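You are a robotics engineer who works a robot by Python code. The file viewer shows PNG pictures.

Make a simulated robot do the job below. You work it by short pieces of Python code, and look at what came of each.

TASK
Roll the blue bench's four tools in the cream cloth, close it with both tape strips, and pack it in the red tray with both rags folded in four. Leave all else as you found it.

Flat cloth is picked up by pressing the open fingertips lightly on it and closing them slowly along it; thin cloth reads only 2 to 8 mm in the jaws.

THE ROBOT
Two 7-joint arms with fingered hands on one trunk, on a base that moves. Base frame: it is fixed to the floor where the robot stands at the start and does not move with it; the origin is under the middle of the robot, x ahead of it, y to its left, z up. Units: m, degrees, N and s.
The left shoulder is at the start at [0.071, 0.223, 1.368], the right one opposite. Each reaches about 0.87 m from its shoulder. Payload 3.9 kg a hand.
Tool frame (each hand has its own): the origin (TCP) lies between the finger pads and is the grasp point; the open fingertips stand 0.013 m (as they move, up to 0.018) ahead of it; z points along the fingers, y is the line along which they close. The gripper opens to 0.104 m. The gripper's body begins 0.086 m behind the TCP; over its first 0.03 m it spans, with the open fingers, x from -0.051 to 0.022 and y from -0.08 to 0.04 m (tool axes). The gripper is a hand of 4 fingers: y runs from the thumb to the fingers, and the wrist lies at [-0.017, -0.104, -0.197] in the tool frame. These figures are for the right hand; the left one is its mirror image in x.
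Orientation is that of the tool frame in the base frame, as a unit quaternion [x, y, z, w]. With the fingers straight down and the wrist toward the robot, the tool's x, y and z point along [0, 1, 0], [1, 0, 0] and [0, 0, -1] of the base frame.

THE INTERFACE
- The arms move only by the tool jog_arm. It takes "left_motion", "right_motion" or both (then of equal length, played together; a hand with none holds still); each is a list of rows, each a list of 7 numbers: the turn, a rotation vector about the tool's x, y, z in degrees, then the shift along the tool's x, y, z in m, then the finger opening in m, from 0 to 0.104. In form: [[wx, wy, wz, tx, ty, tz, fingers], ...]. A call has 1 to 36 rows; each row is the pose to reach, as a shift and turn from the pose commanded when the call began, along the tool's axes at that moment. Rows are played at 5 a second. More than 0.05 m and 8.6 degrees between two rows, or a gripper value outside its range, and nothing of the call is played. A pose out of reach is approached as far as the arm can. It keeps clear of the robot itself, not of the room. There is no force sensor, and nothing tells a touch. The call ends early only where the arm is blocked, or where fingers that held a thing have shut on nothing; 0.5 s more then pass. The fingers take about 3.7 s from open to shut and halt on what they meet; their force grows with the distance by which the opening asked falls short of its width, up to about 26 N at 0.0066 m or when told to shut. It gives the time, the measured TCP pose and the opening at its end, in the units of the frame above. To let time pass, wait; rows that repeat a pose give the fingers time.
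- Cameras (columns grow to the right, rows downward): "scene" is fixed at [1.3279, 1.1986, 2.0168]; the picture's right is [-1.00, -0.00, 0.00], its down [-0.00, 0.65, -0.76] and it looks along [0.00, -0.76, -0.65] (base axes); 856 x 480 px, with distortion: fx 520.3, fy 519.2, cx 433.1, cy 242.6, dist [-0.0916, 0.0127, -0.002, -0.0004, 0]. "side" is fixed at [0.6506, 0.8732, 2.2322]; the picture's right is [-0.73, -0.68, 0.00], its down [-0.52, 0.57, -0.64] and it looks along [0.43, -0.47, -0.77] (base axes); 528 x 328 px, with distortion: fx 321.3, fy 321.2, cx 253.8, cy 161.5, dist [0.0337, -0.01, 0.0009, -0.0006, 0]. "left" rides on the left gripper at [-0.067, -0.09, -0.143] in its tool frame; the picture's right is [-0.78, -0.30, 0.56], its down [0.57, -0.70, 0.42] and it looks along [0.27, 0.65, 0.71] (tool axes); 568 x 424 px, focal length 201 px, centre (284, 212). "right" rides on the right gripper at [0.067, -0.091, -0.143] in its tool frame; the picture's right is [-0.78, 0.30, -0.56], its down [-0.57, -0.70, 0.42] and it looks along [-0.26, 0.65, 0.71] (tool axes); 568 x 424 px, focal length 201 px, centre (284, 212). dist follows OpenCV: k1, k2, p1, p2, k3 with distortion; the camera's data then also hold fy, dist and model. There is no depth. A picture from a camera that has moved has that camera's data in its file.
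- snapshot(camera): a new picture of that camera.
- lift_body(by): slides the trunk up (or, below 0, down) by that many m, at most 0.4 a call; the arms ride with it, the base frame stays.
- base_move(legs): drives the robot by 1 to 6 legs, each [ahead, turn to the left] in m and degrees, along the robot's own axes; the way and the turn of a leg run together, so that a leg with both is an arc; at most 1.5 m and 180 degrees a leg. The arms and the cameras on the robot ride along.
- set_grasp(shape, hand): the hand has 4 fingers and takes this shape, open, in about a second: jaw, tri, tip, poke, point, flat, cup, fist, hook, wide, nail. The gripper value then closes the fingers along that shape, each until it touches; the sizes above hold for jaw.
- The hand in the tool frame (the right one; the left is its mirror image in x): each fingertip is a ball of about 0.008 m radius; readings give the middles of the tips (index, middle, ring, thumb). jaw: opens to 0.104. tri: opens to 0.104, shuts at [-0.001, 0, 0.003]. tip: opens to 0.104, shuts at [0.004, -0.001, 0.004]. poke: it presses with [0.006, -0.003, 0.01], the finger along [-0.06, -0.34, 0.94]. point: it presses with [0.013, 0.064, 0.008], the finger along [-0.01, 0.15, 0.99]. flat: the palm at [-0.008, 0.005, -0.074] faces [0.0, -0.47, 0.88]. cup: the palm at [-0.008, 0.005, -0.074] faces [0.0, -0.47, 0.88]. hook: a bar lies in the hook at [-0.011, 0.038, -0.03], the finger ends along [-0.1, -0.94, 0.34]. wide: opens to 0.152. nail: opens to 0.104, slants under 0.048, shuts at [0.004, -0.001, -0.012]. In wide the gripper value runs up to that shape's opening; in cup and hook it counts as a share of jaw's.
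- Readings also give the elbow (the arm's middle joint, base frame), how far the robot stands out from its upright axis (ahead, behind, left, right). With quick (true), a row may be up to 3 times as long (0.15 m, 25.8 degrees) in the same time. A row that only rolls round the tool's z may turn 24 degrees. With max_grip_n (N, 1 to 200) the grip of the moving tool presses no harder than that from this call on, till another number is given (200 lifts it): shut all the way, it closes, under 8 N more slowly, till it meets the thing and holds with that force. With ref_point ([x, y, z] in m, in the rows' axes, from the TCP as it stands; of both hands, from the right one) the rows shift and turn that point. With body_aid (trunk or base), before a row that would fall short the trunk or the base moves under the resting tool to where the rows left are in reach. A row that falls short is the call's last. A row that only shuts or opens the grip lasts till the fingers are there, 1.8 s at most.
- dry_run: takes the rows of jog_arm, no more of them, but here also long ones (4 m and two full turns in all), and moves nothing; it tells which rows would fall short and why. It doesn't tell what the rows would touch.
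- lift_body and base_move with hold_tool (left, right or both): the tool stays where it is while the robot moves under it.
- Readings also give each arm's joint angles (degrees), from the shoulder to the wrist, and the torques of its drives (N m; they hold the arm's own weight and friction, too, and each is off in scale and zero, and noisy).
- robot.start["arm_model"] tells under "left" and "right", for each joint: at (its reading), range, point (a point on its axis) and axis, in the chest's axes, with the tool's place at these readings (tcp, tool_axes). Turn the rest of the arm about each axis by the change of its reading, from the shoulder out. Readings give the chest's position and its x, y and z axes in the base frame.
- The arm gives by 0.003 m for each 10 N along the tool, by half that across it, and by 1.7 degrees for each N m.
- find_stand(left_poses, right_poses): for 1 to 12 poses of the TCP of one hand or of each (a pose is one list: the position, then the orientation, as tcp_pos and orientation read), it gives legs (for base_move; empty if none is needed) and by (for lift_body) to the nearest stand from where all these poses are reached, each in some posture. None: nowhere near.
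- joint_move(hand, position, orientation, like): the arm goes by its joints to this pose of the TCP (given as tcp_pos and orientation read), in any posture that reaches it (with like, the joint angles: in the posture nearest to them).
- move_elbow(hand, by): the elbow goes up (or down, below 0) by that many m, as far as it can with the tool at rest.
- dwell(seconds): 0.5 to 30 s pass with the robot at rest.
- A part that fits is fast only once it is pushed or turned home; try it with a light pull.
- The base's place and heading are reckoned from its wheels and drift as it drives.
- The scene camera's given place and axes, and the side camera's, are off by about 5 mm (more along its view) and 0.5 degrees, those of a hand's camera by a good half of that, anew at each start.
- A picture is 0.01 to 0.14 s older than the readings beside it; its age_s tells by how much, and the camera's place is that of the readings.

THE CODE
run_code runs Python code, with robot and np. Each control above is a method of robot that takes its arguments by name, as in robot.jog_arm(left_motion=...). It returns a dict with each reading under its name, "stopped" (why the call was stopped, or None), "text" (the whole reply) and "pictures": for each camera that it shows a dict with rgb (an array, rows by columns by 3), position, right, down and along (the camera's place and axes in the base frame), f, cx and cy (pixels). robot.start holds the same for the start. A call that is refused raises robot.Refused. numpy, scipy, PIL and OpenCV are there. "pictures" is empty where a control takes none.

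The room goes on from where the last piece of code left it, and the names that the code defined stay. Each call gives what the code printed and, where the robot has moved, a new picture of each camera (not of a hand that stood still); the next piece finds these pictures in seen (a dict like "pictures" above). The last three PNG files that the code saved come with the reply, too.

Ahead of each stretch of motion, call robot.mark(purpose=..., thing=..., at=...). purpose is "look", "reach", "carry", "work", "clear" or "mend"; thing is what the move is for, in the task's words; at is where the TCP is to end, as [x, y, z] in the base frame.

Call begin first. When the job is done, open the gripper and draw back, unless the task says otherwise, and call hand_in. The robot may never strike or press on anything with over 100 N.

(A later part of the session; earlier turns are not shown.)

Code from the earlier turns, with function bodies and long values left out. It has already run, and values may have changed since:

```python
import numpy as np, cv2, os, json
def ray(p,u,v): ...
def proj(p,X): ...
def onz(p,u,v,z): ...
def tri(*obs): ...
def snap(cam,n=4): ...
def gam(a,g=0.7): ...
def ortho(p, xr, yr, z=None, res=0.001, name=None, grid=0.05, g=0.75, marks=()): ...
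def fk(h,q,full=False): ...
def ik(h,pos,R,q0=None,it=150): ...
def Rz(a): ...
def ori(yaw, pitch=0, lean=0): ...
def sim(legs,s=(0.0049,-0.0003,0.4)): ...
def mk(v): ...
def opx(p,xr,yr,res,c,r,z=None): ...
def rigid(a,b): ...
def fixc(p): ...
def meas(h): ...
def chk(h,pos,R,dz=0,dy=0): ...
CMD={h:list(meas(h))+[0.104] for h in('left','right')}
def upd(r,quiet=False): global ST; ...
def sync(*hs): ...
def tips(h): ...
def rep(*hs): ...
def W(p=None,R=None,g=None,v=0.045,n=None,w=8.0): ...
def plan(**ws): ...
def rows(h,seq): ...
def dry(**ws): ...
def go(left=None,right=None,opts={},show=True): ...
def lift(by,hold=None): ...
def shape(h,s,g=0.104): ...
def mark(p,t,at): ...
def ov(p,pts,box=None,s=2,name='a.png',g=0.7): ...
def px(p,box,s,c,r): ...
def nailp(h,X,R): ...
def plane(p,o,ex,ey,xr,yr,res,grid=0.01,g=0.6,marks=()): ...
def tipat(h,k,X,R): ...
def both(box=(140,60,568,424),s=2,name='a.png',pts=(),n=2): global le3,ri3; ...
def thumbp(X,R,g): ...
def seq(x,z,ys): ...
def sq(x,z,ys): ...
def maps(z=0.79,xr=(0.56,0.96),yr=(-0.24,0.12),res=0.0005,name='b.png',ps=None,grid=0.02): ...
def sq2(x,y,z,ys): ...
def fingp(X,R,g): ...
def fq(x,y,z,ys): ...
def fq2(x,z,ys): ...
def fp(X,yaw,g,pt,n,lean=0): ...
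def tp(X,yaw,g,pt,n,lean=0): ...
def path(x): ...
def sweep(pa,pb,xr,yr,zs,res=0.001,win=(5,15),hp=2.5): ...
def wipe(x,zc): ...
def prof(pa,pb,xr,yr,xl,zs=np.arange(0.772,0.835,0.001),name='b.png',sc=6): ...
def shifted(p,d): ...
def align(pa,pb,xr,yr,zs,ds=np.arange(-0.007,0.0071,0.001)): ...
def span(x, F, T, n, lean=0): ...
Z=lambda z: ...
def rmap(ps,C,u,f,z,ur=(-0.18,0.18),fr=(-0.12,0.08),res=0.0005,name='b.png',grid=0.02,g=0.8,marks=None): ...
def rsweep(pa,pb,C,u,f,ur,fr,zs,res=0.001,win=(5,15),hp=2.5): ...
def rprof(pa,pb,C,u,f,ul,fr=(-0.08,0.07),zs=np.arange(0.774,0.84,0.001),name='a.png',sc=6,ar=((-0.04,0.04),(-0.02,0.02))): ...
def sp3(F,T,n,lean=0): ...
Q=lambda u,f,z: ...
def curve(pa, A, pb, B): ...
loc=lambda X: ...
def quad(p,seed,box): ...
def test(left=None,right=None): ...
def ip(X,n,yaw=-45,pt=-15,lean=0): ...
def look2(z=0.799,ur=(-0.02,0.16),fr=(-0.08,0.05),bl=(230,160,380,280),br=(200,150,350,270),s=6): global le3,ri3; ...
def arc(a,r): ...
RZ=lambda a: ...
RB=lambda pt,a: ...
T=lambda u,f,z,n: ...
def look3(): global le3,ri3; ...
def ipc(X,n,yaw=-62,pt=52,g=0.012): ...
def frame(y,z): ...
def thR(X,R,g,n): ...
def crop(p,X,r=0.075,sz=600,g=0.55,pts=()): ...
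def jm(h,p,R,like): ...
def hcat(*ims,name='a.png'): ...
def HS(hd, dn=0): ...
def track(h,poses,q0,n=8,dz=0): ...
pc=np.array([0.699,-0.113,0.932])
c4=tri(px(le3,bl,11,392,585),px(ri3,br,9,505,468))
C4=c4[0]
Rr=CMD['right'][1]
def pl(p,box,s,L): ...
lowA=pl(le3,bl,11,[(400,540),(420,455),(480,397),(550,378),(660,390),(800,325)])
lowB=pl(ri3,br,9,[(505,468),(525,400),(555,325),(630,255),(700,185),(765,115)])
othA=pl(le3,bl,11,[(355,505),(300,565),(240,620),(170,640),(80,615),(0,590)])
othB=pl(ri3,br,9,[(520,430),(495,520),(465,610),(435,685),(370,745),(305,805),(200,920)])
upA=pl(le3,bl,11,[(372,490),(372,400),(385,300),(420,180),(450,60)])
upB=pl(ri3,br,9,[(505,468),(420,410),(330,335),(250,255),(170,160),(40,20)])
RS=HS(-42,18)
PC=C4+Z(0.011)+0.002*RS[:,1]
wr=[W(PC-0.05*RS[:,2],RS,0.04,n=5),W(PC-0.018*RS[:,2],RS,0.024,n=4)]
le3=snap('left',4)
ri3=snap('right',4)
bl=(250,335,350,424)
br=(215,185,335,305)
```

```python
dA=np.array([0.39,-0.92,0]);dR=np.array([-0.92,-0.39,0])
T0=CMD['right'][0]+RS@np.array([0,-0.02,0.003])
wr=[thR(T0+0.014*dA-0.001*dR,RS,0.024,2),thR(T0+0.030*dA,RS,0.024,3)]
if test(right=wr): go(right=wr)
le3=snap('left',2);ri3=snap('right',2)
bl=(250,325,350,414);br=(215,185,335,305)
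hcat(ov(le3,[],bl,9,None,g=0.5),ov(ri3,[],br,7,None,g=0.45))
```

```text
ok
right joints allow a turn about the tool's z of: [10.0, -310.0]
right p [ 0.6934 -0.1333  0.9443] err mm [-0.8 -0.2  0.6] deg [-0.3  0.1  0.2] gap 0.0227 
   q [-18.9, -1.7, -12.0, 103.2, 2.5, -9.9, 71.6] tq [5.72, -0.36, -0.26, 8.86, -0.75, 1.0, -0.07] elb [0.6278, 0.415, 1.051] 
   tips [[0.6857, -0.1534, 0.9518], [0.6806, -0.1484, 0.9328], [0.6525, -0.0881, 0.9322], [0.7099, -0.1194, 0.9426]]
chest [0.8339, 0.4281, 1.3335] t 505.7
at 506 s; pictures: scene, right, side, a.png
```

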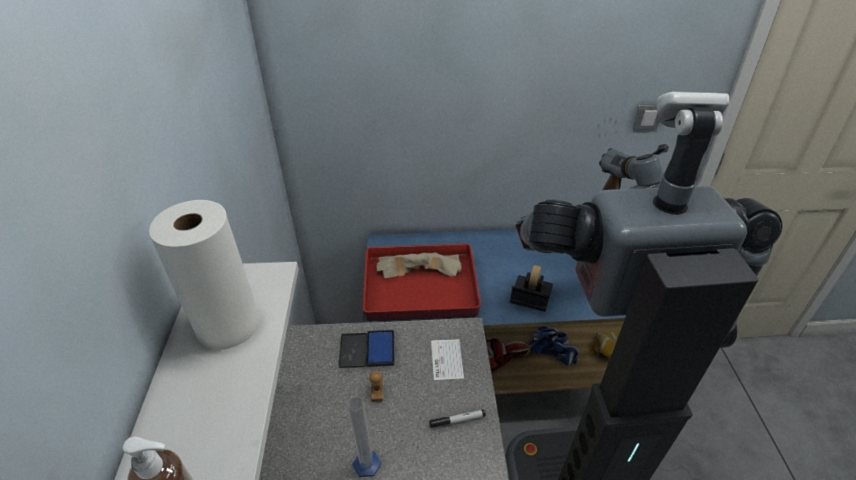

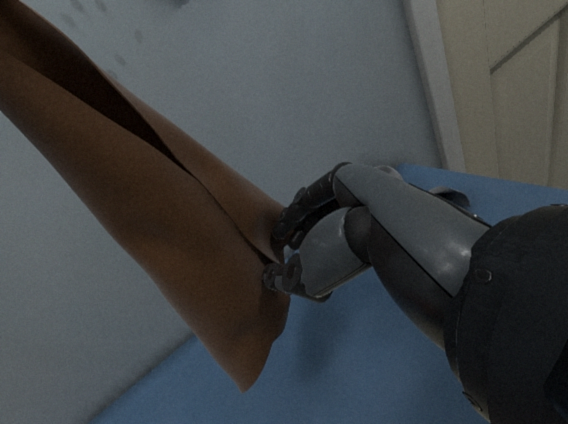

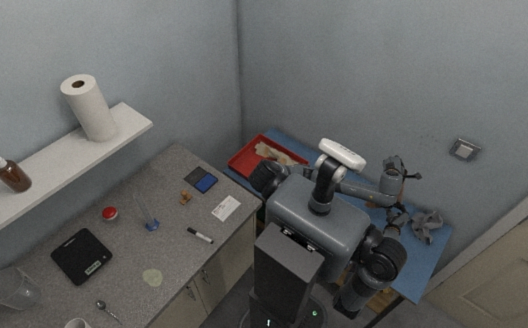

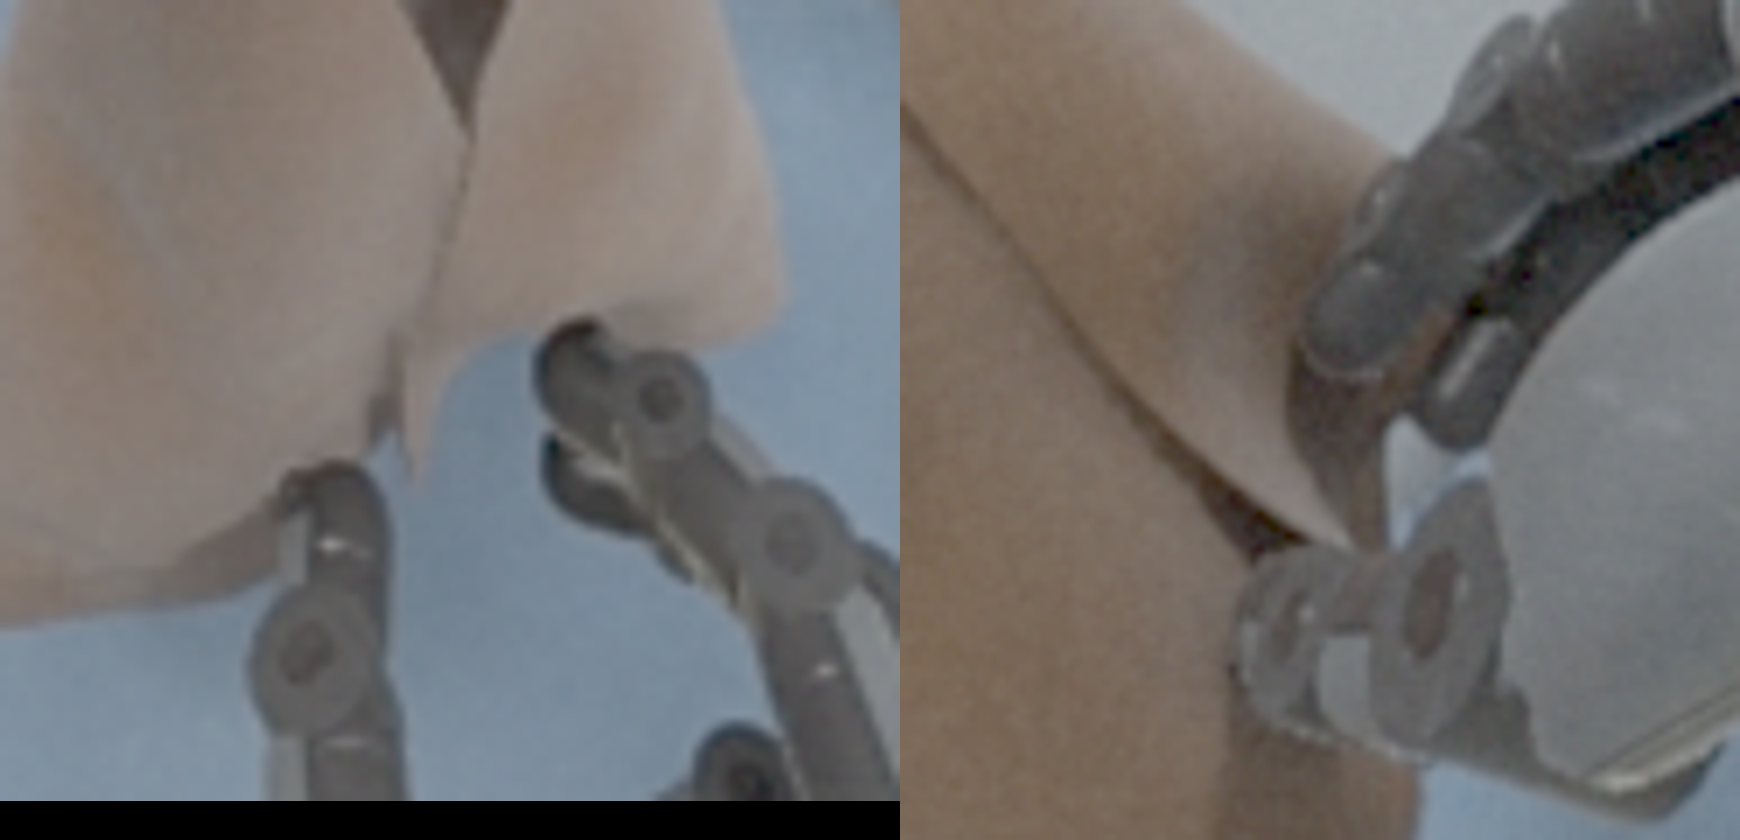

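```python
T1=T0+0.030*dA
wr=[thR(T1+0.003*dA-Z(0.002),RS,0.016,2),thR(T1+0.006*dA-Z(0.003),RS,0.008,2)]
if test(right=wr): go(right=wr)
le3=snap('left',2);ri3=snap('right',2)
hcat(ov(le3,[],bl,9,None,g=0.5),ov(ri3,[],br,7,None,g=0.45))
```

```text
ok
right joints allow a turn about the tool's z of: [20.0, -310.0]
right p [ 0.7011 -0.1329  0.9417] err mm [-0.8 -0.2  1. ] deg [-0.3  0.1  0.2] gap 0.0148 
   q [-18.7, -2.1, -12.8, 101.5, -3.6, -8.3, 77.3] tq [6.13, -1.14, -0.76, 8.78, -0.79, 1.06, -0.07] elb [0.63, 0.4139, 1.051] 
   tips [[0.6968, -0.1447, 0.9486], [0.6931, -0.1406, 0.9305], [0.6553, -0.0819, 0.9321], [0.706, -0.1276, 0.9424]]
chest [0.8339, 0.4282, 1.3336] t 507.6
at 508 s; pictures: scene, right, side, a.png
```

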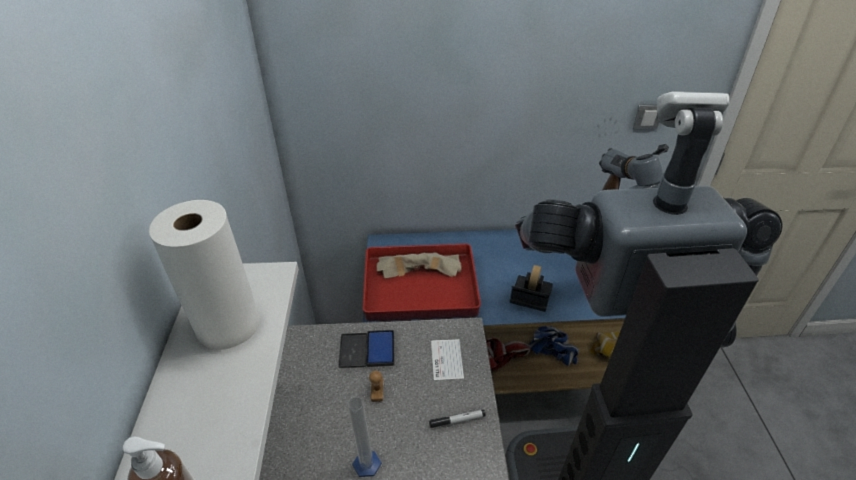

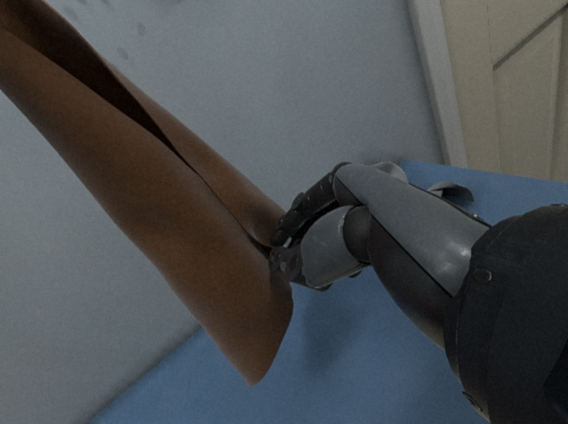

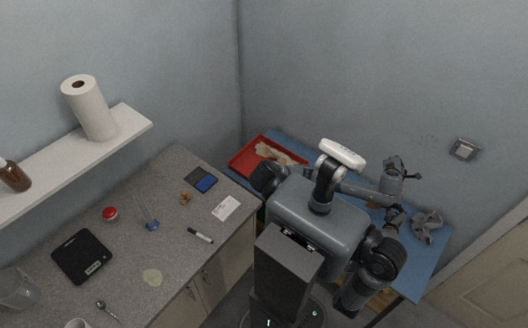

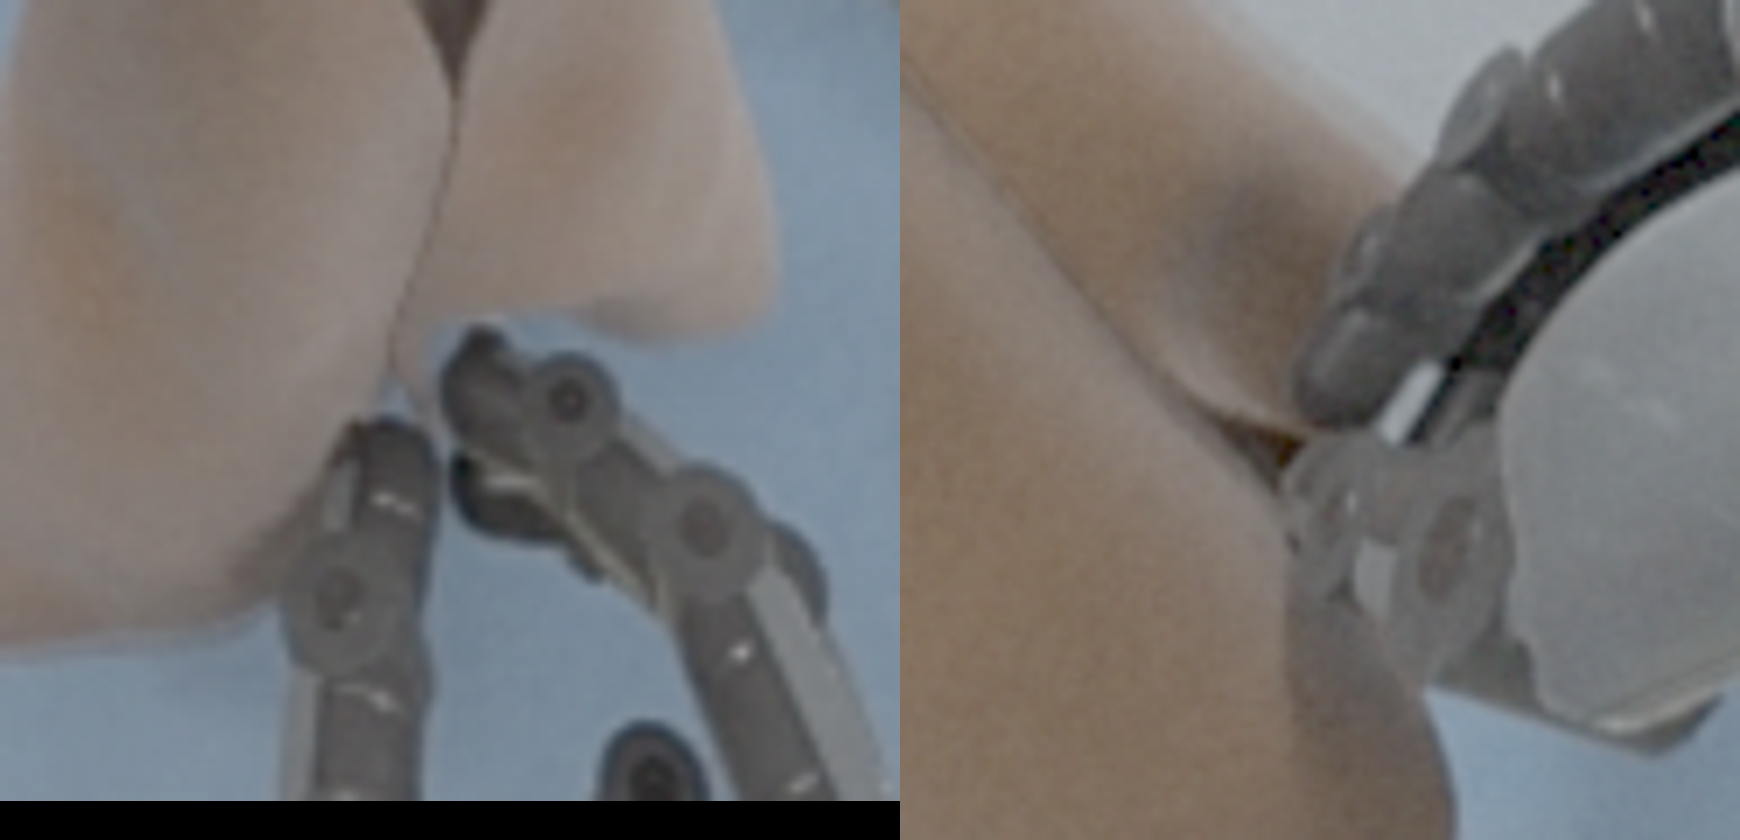

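```python
RV=HS(-38,8)
PV=np.array([0.715,-0.14,1.088])-0.055*RV[:,2]
wr=[W(CMD['right'][0]-0.035*dA+Z(0.005),RS,0.025,n=3),W(PV+np.array([-0.004,0.008,-0.06]),HS(-40,13),0.03,n=3),W(PV,RV,0.03,n=3)]
mark('mend','brown rag: edge leading to the second corner',PV)
print(test(right=wr+[W(PV+0.06*RV[:,2],RV,0.03)]))
if test(right=wr):
    go(right=wr);robot.dwell(seconds=1.0)
    le3=snap('left',4);ri3=snap('right',4)
    bl=(220,225,370,424);br=(120,130,340,330)
    hcat(ov(le3,[],bl,5,None,g=0.5),ov(ri3,[],br,5,None,g=0.45))
```

```text
ok
True
ok
right joints allow a turn about the tool's z of: [120.0, -360.0]
right p [ 0.6717 -0.1058  1.0975] err mm [-0.4  0.7  1.8] deg [-0.3 -0.  -0.1] gap 0.0317 
   q [-23.8, 13.8, -13.8, 127.3, 4.3, -17.4, 89.3] tq [3.87, 0.98, 1.5, 8.61, -0.93, 1.08, -0.09] elb [0.552, 0.443, 1.0649] 
   tips [[0.6627, -0.1254, 1.1065], [0.6603, -0.1256, 1.0859], [0.63, -0.0652, 1.075], [0.688, -0.0881, 1.0962]]
chest [0.8337, 0.4282, 1.3335] t 511.0
at 512 s; pictures: scene, right, side, a.png
```

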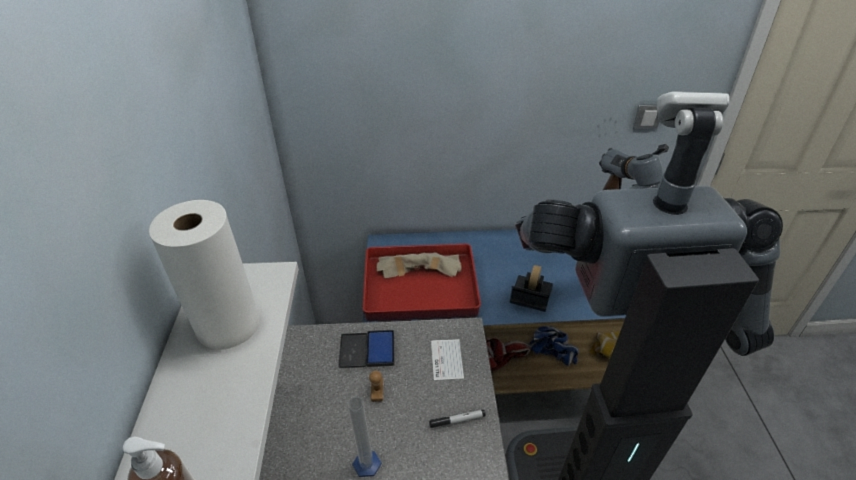

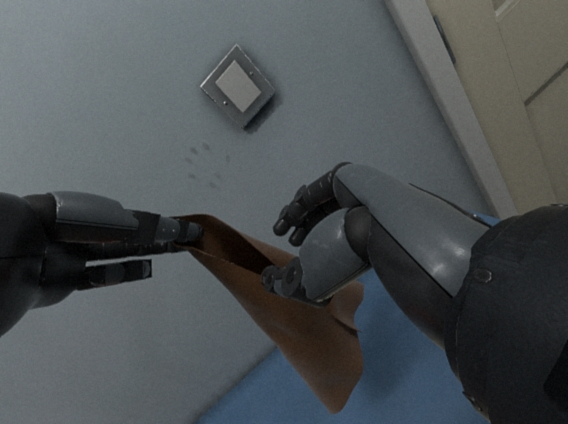

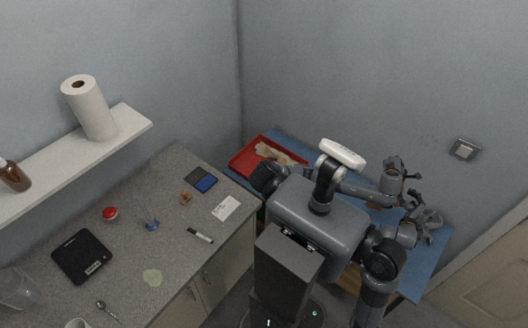

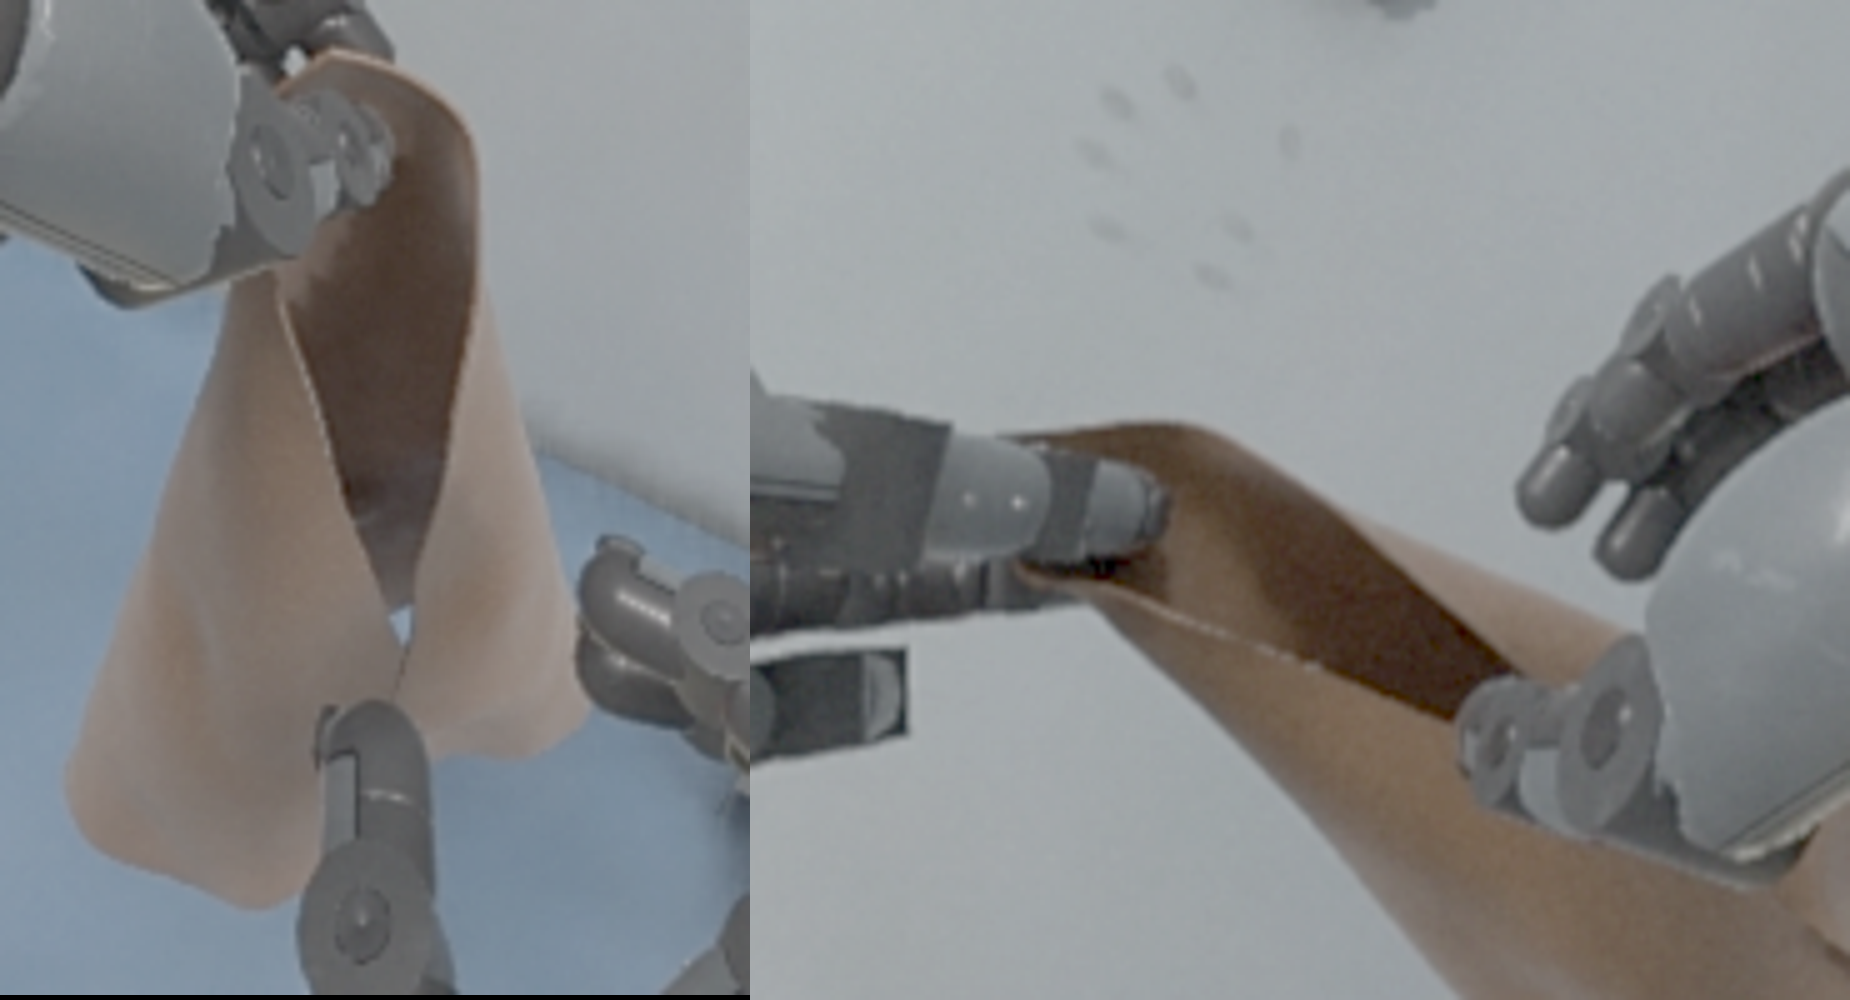

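```python
e2A=pl(le3,bl,5,[(465,130),(478,200),(477,280),(466,360),(450,450),(437,520),(418,590),(410,640)])
e2B=pl(ri3,br,5,[(400,421),(450,428),(500,448),(570,485),(610,530),(680,600),(740,650),(780,680),(900,780),(1060,930)])
P0=meas('right')[0]
for x,e in curve(le3,e2A,ri3,e2B): print('e2',x.round(3),((x-P0)@RV).round(3),round(e,4))
e1A=pl(le3,bl,5,[(280,300),(300,360),(322,420),(342,490),(365,555),(385,605)])
e1B=pl(ri3,br,5,[(270,570),(340,588),(420,615),(500,638),(560,660),(630,690),(705,722),(850,790)])
for x,e in curve(le3,e1A,ri3,e1B): print('e1',x.round(3),((x-P0)@RV).round(3),round(e,4))
print(le3['position'],ri3['position'])
for z in (1.11,1.09,1.07,1.05): print(z,[((onz(le3,*a,z)-P0)@RV).round(3).tolist() for a in e2A[2:6]])
```

```text
e2 [ 0.709 -0.164  1.16 ] [0.072 0.023 0.056] 0.0
e2 [ 0.703 -0.158  1.152] [0.062 0.022 0.048] 0.0
e2 [ 0.696 -0.14   1.156] [0.063 0.012 0.032] 0.0
e2 [ 0.69  -0.12   1.164] [ 0.069 -0.     0.014] 0.0
e2 [ 0.686 -0.104  1.17 ] [ 0.073 -0.01   0.001] 0.0
e2 [ 0.695 -0.131  1.093] [0.    0.006 0.035] 0.0
e2 [ 0.699 -0.138  1.044] [-0.047  0.008  0.049] 0.0001
e2 [ 0.698 -0.133  1.032] [-0.06   0.005  0.046] 0.0001
e1 [ 0.726 -0.128  1.143] [ 0.053 -0.016  0.05 ] 0.0
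e1 [ 0.721 -0.125  1.134] [ 0.043 -0.015  0.045] 0.0001
e1 [ 0.716 -0.125  1.119] [ 0.028 -0.013  0.044] 0.0
e1 [ 0.712 -0.124  1.1  ] [ 0.008 -0.01   0.042] 0.0
e1 [ 0.709 -0.129  1.069] [-0.023 -0.005  0.047] 0.0
e1 [ 0.705 -0.131  1.045] [-0.046 -0.001  0.049] 0.0007
[ 0.6674 -0.0398  1.2927] [0.6225 0.0474 1.1825]
1.11 [[0.022, 0.032, 0.065], [0.02, 0.02, 0.05], [0.018, 0.009, 0.035], [0.016, 0.001, 0.026]]
1.09 [[0.004, 0.041, 0.08], [0.001, 0.028, 0.063], [-0.001, 0.015, 0.047], [-0.002, 0.006, 0.036]]
1.07 [[-0.014, 0.049, 0.095], [-0.017, 0.036, 0.076], [-0.02, 0.022, 0.059], [-0.021, 0.012, 0.047]]
1.05 [[-0.033, 0.058, 0.11], [-0.035, 0.043, 0.09], [-0.038, 0.028, 0.07], [-0.04, 0.017, 0.057]]
at 512 s; pictures: none, as the robot has not moved
```

```python
TV=P0+RV@np.array([0.021,0.001,0.043])
dT=np.array([np.cos(np.radians(-55)),np.sin(np.radians(-55)),0])
wr=[thR(TV-0.018*dT,RV,0.028,2),thR(TV+0.017*dT,RV,0.026,3),thR(TV+0.017*dT-Z(0.008)+0.002*dR,RV,0.016,2)]
print(TV)
if test(right=wr):
    go(right=wr)
    le3=snap('left',3);ri3=snap('right',3)
    bl=(220,225,370,424);br=(160,150,360,350)
    hcat(ov(le3,[],bl,5,None,g=0.5),ov(ri3,[],br,5,None,g=0.45))
```

```text
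[ 0.7069 -0.1346  1.1123]
ok
right joints allow a turn about the tool's z of: [20.0, -360.0]
right p [ 0.7021 -0.1588  1.1061] err mm [-0.6  1.3  1.4] deg [-0.3 -0.  -0.1] gap 0.0169 
   q [-12.7, 7.7, -14.1, 119.8, 1.5, -22.1, 88.5] tq [7.25, 0.32, 0.93, 8.95, -0.83, 1.05, -0.05] elb [0.5808, 0.385, 1.0469] 
   tips [[0.6964, -0.1749, 1.1139], [0.6943, -0.1729, 1.0946], [0.6604, -0.1182, 1.0836], [0.7139, -0.1481, 1.1063]]
chest [0.8339, 0.4281, 1.3335] t 514.0
at 515 s; pictures: scene, right, side, a.png
```

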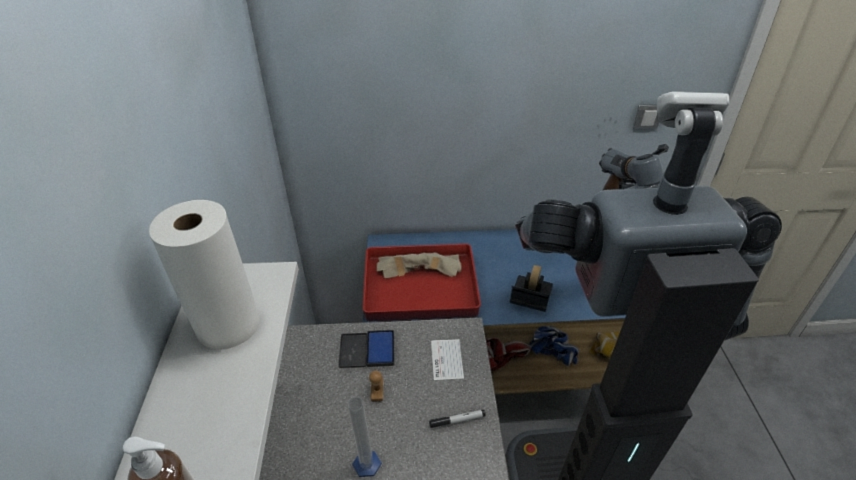

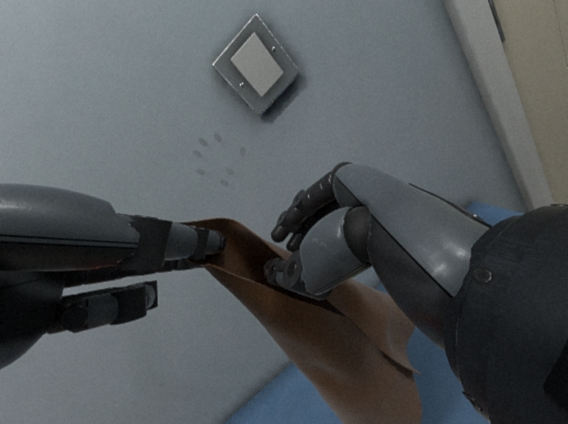

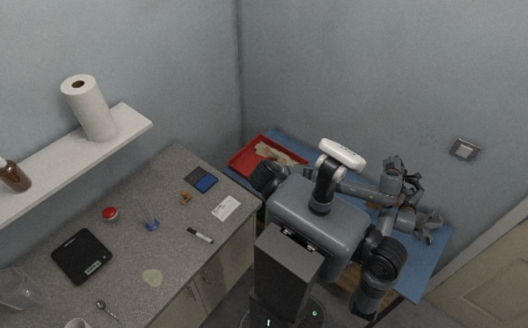

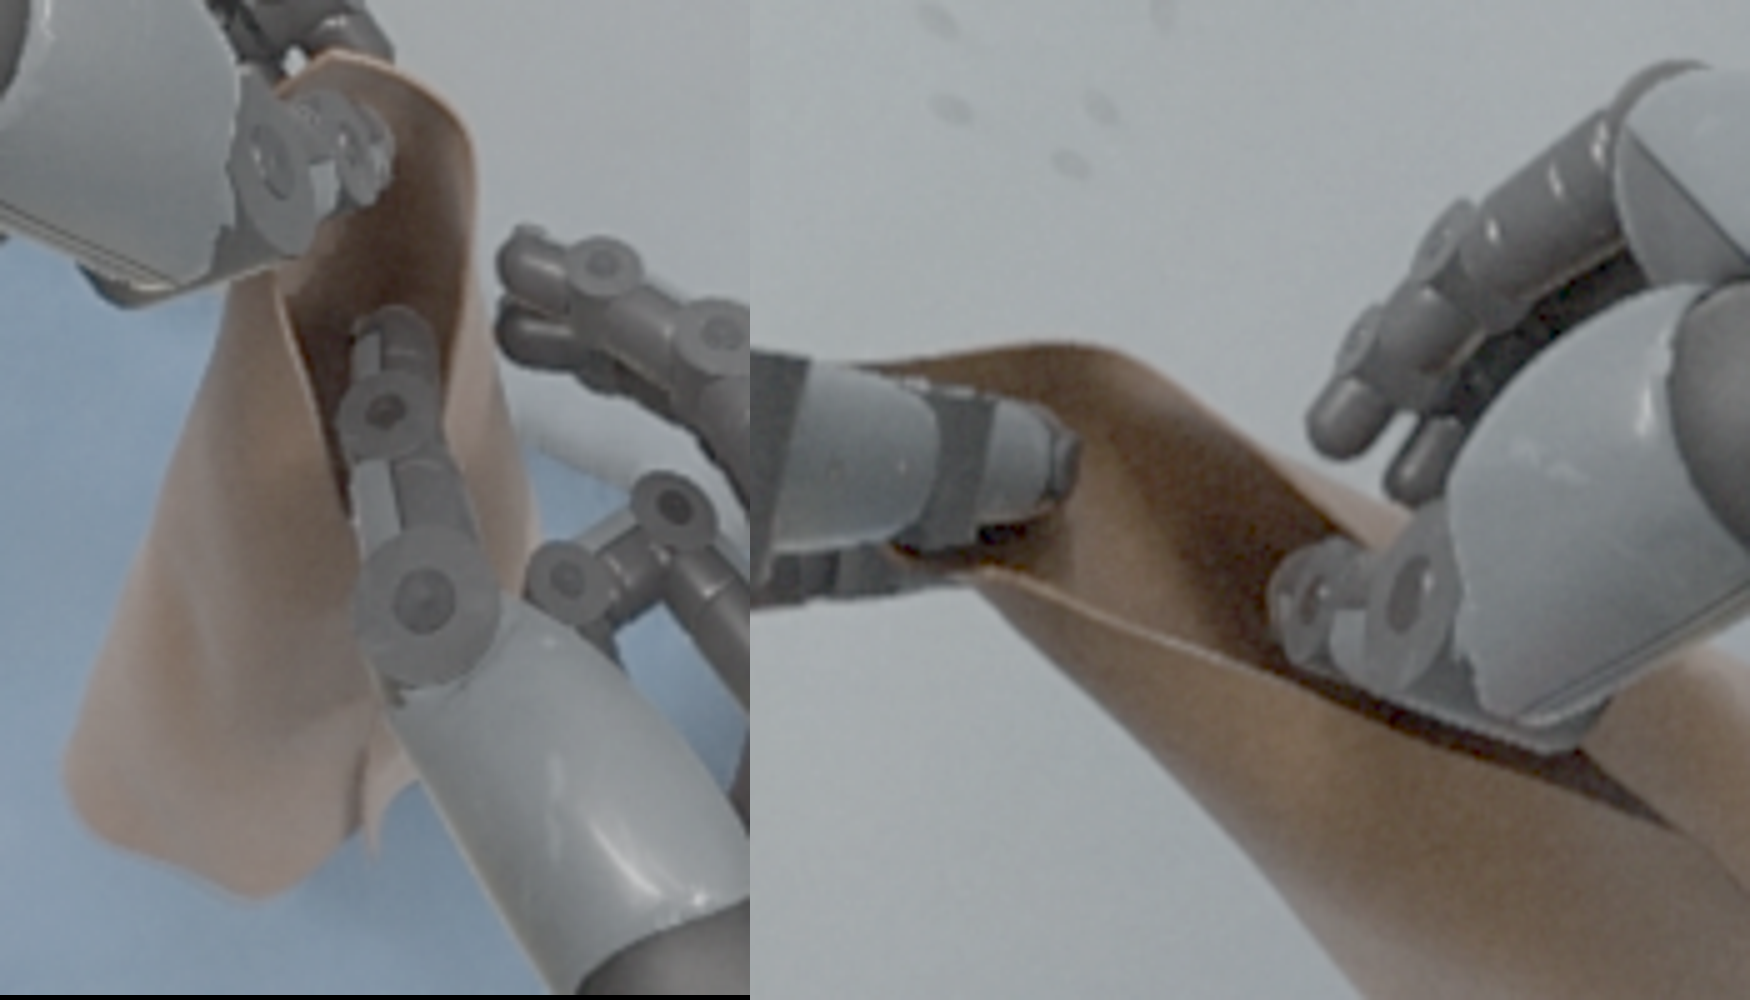

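```python
wr=[thR(np.array([0.714,-0.149,1.085]),HS(-41,9),0.012,2),thR(np.array([0.712,-0.146,1.02]),HS(-46,13),0.012,5)]
if test(right=wr):
    go(right=wr)
    le3=snap('left',3);ri3=snap('right',3)
    bl=(220,255,370,424);br=(160,150,380,370)
    hcat(ov(le3,[],bl,5.5,None,g=0.5),ov(ri3,[],br,4.2,None,g=0.45))
```

```text
ok
right joints allow a turn about the tool's z of: [40.0, -320.0]
right p [ 0.6992 -0.1529  1.0219] err mm [-0.7  0.7  1.2] deg [-0.4 -0.2  0.1] gap 0.0097 
   q [-17.2, -3.6, -13.4, 107.7, -20.3, -12.6, 96.4] tq [6.5, -1.45, -0.76, 8.51, -0.81, 1.07, -0.12] elb [0.638, 0.406, 1.0489] 
   tips [[0.695, -0.1629, 1.0288], [0.6914, -0.1604, 1.0105], [0.6612, -0.103, 1.0044], [0.7088, -0.1454, 1.0218]]
chest [0.834, 0.4282, 1.3334] t 516.6
at 518 s; pictures: scene, right, side, a.png
```

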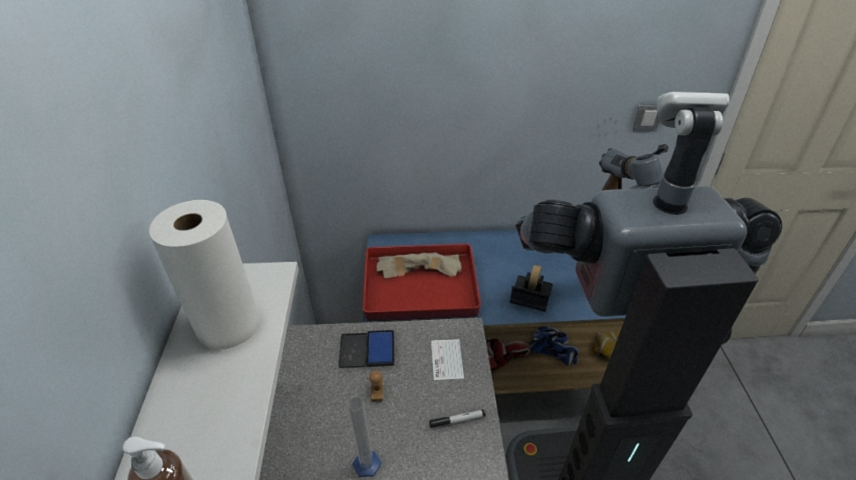

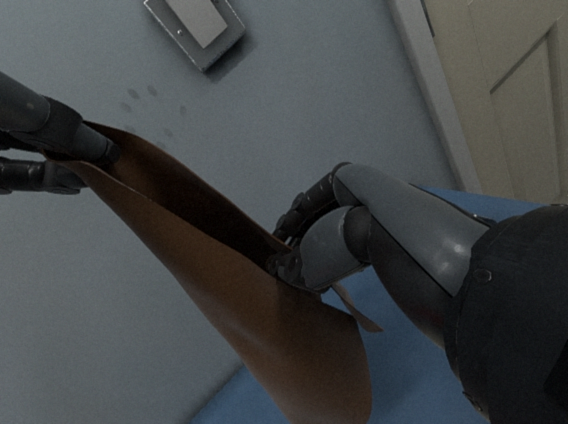

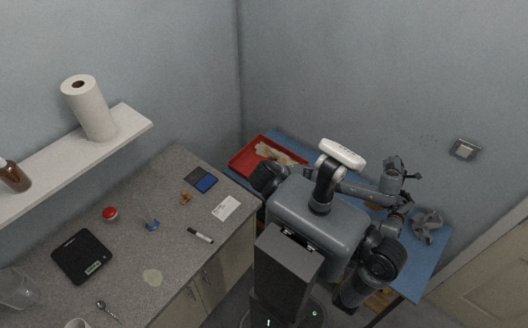

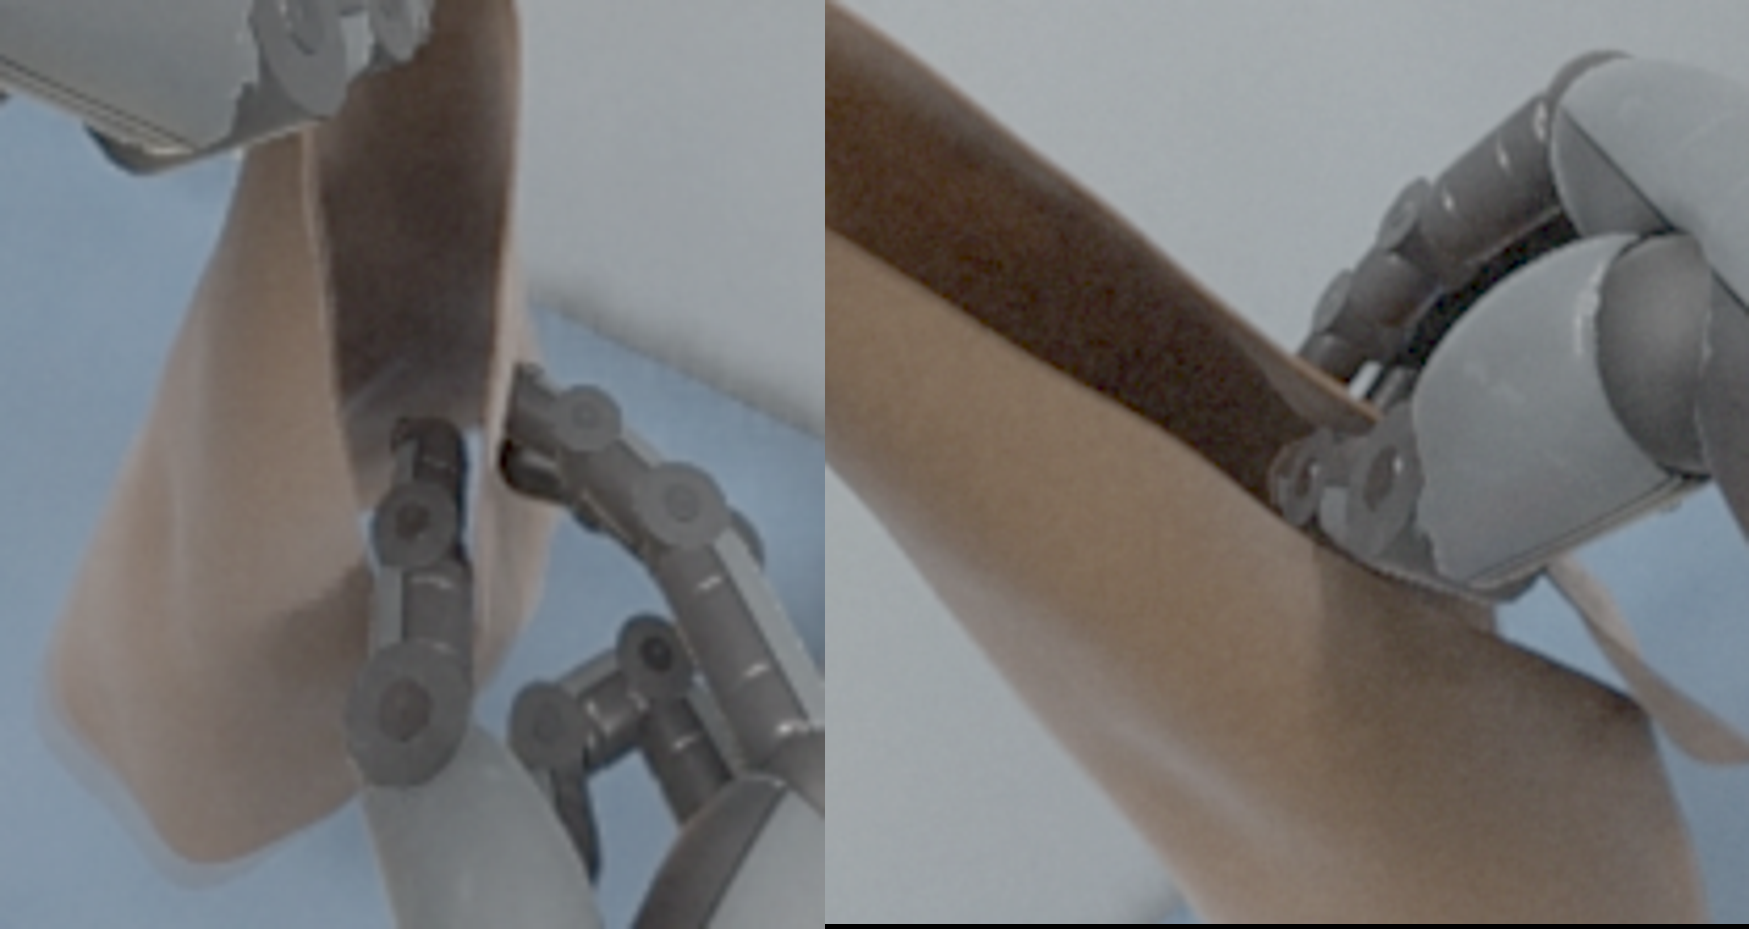

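```python
wr=[thR(np.array([0.708,-0.140,0.958]),HS(-46,17),0.012,5)]
if test(right=wr):
    go(right=wr)
    le3=snap('left',3);ri3=snap('right',3)
    bl=(240,300,360,424);br=(220,190,350,320)
    hcat(ov(le3,[],bl,7,None,g=0.5),ov(ri3,[],br,7,None,g=0.45))
```

```text
ok
right joints allow a turn about the tool's z of: [110.0, -310.0]
right p [ 0.6954 -0.1473  0.96  ] err mm [-0.5  0.4  1.1] deg [-0.6  0.   0.2] gap 0.0068 
   q [-17.2, -4.6, -11.2, 98.3, -27.2, -6.2, 100.3] tq [5.69, -1.18, -1.1, 8.27, -0.8, 1.03, -0.04] elb [0.6418, 0.4061, 1.0499] 
   tips [[0.6916, -0.1577, 0.9666], [0.6871, -0.1555, 0.949], [0.6573, -0.0991, 0.9472], [0.7059, -0.1413, 0.958]]
chest [0.8338, 0.4282, 1.3336] t 521.7
at 522 s; pictures: scene, right, side, a.png
```

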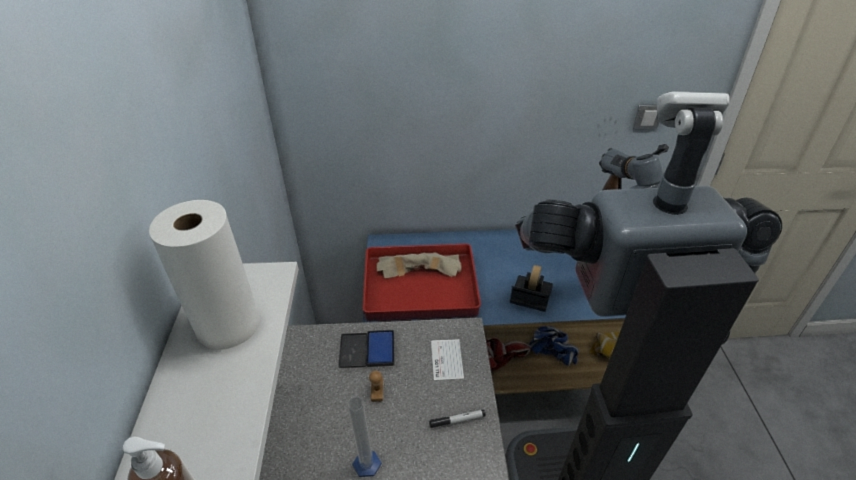

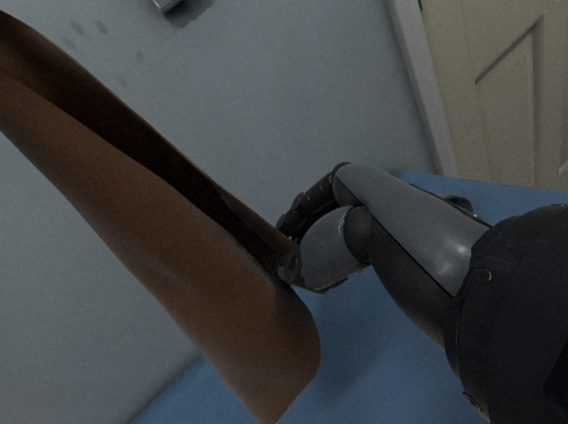

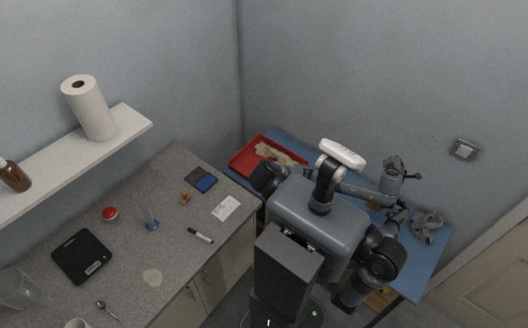

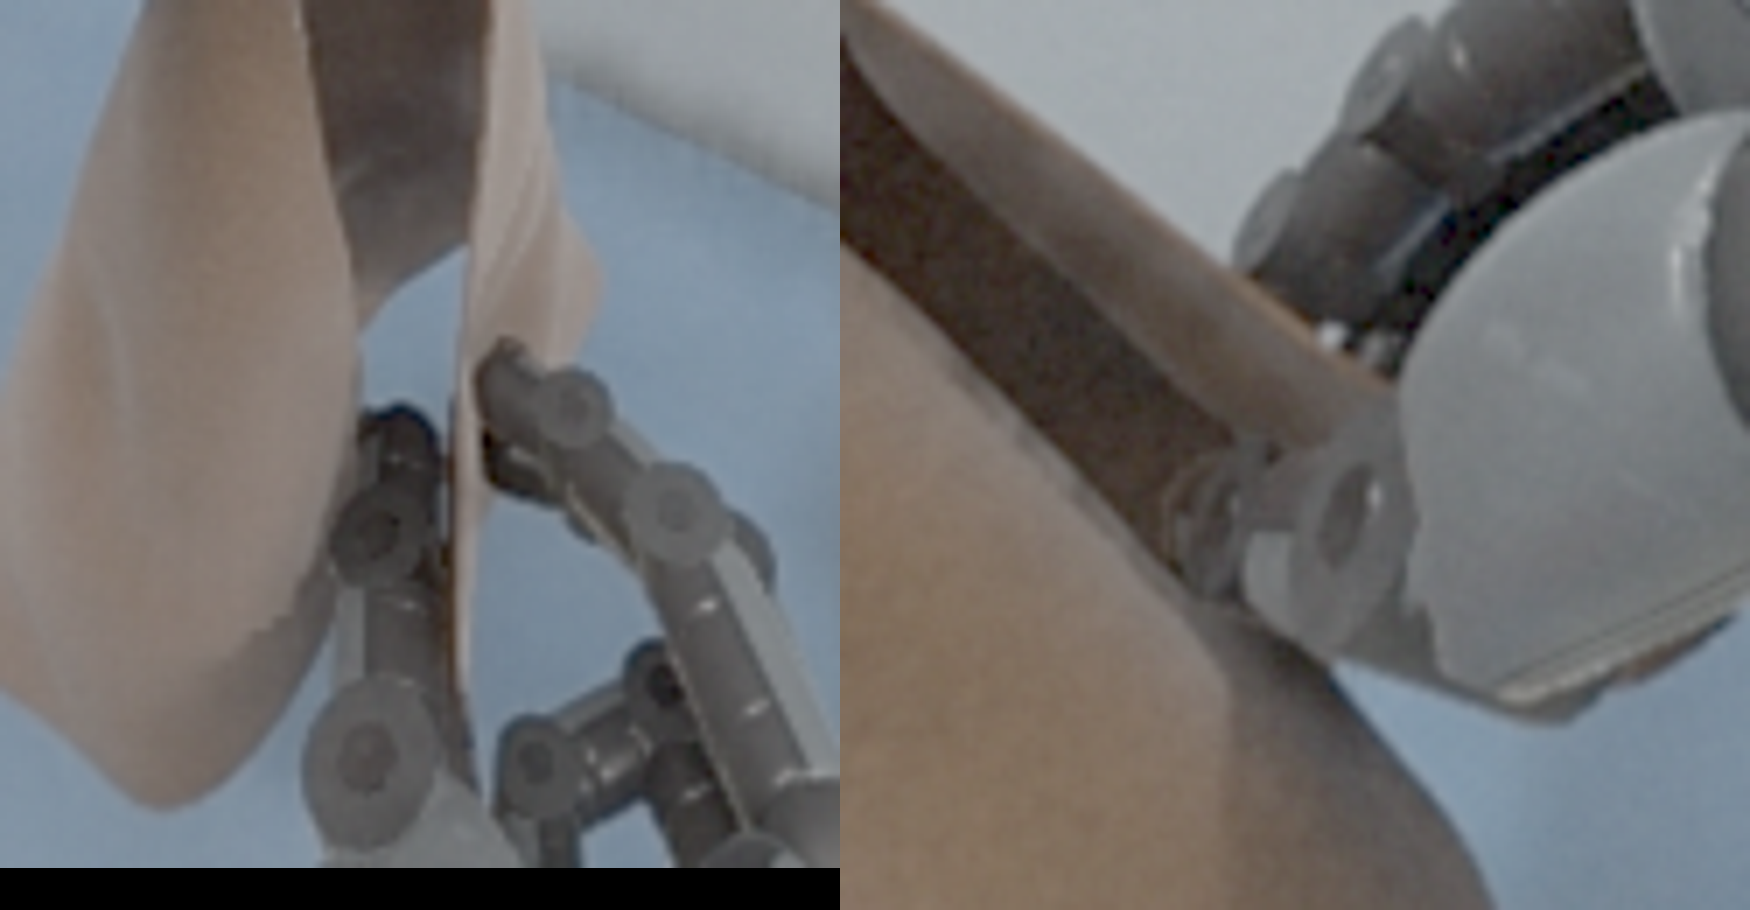

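```python
import time
rep()
le3=snap('left',3);ri3=snap('right',3)
hcat(ov(ri3,tips('right'),(60,60,428,424),2.2,None),ov(le3,tips('right'),(140,60,568,424),2.0,None),name='a.png')
sc=snap('scene',3);sd=snap('side',3)
hcat(crop(sc,[0.7,-0.15,0.98],0.25)[0],crop(sd,[0.7,-0.15,0.98],0.25)[0],name='b.png')
```

```text
left p [ 0.7296 -0.1499  1.1606] err mm [-0.4  0.1  0.6] deg [-0.3  0.1 -0.2] gap 0.004 
   q [48.7, 4.1, -61.5, 95.5, -16.1, -100.8, 122.2] tq [12.22, -2.98, 6.42, 5.37, -1.35, 0.3, -0.03] elb [1.0332, 0.136, 1.1501] 
   tips [[0.731, -0.1633, 1.1645], [0.7413, -0.1514, 1.1537], [0.7643, -0.0951, 1.1894], [0.7254, -0.1467, 1.1589]]
right p [ 0.6954 -0.1473  0.96  ] err mm [-0.5  0.4  1.1] deg [-0.6  0.   0.2] gap 0.0068 
   q [-17.2, -4.6, -11.2, 98.3, -27.2, -6.2, 100.3] tq [5.69, -1.18, -1.1, 8.27, -0.8, 1.03, -0.04] elb [0.6418, 0.4061, 1.0499] 
   tips [[0.6916, -0.1577, 0.9666], [0.6871, -0.1555, 0.949], [0.6573, -0.0991, 0.9472], [0.7059, -0.1413, 0.958]]
chest [0.8338, 0.4282, 1.3336] t 521.7
at 522 s; pictures: a.png, b.png
```

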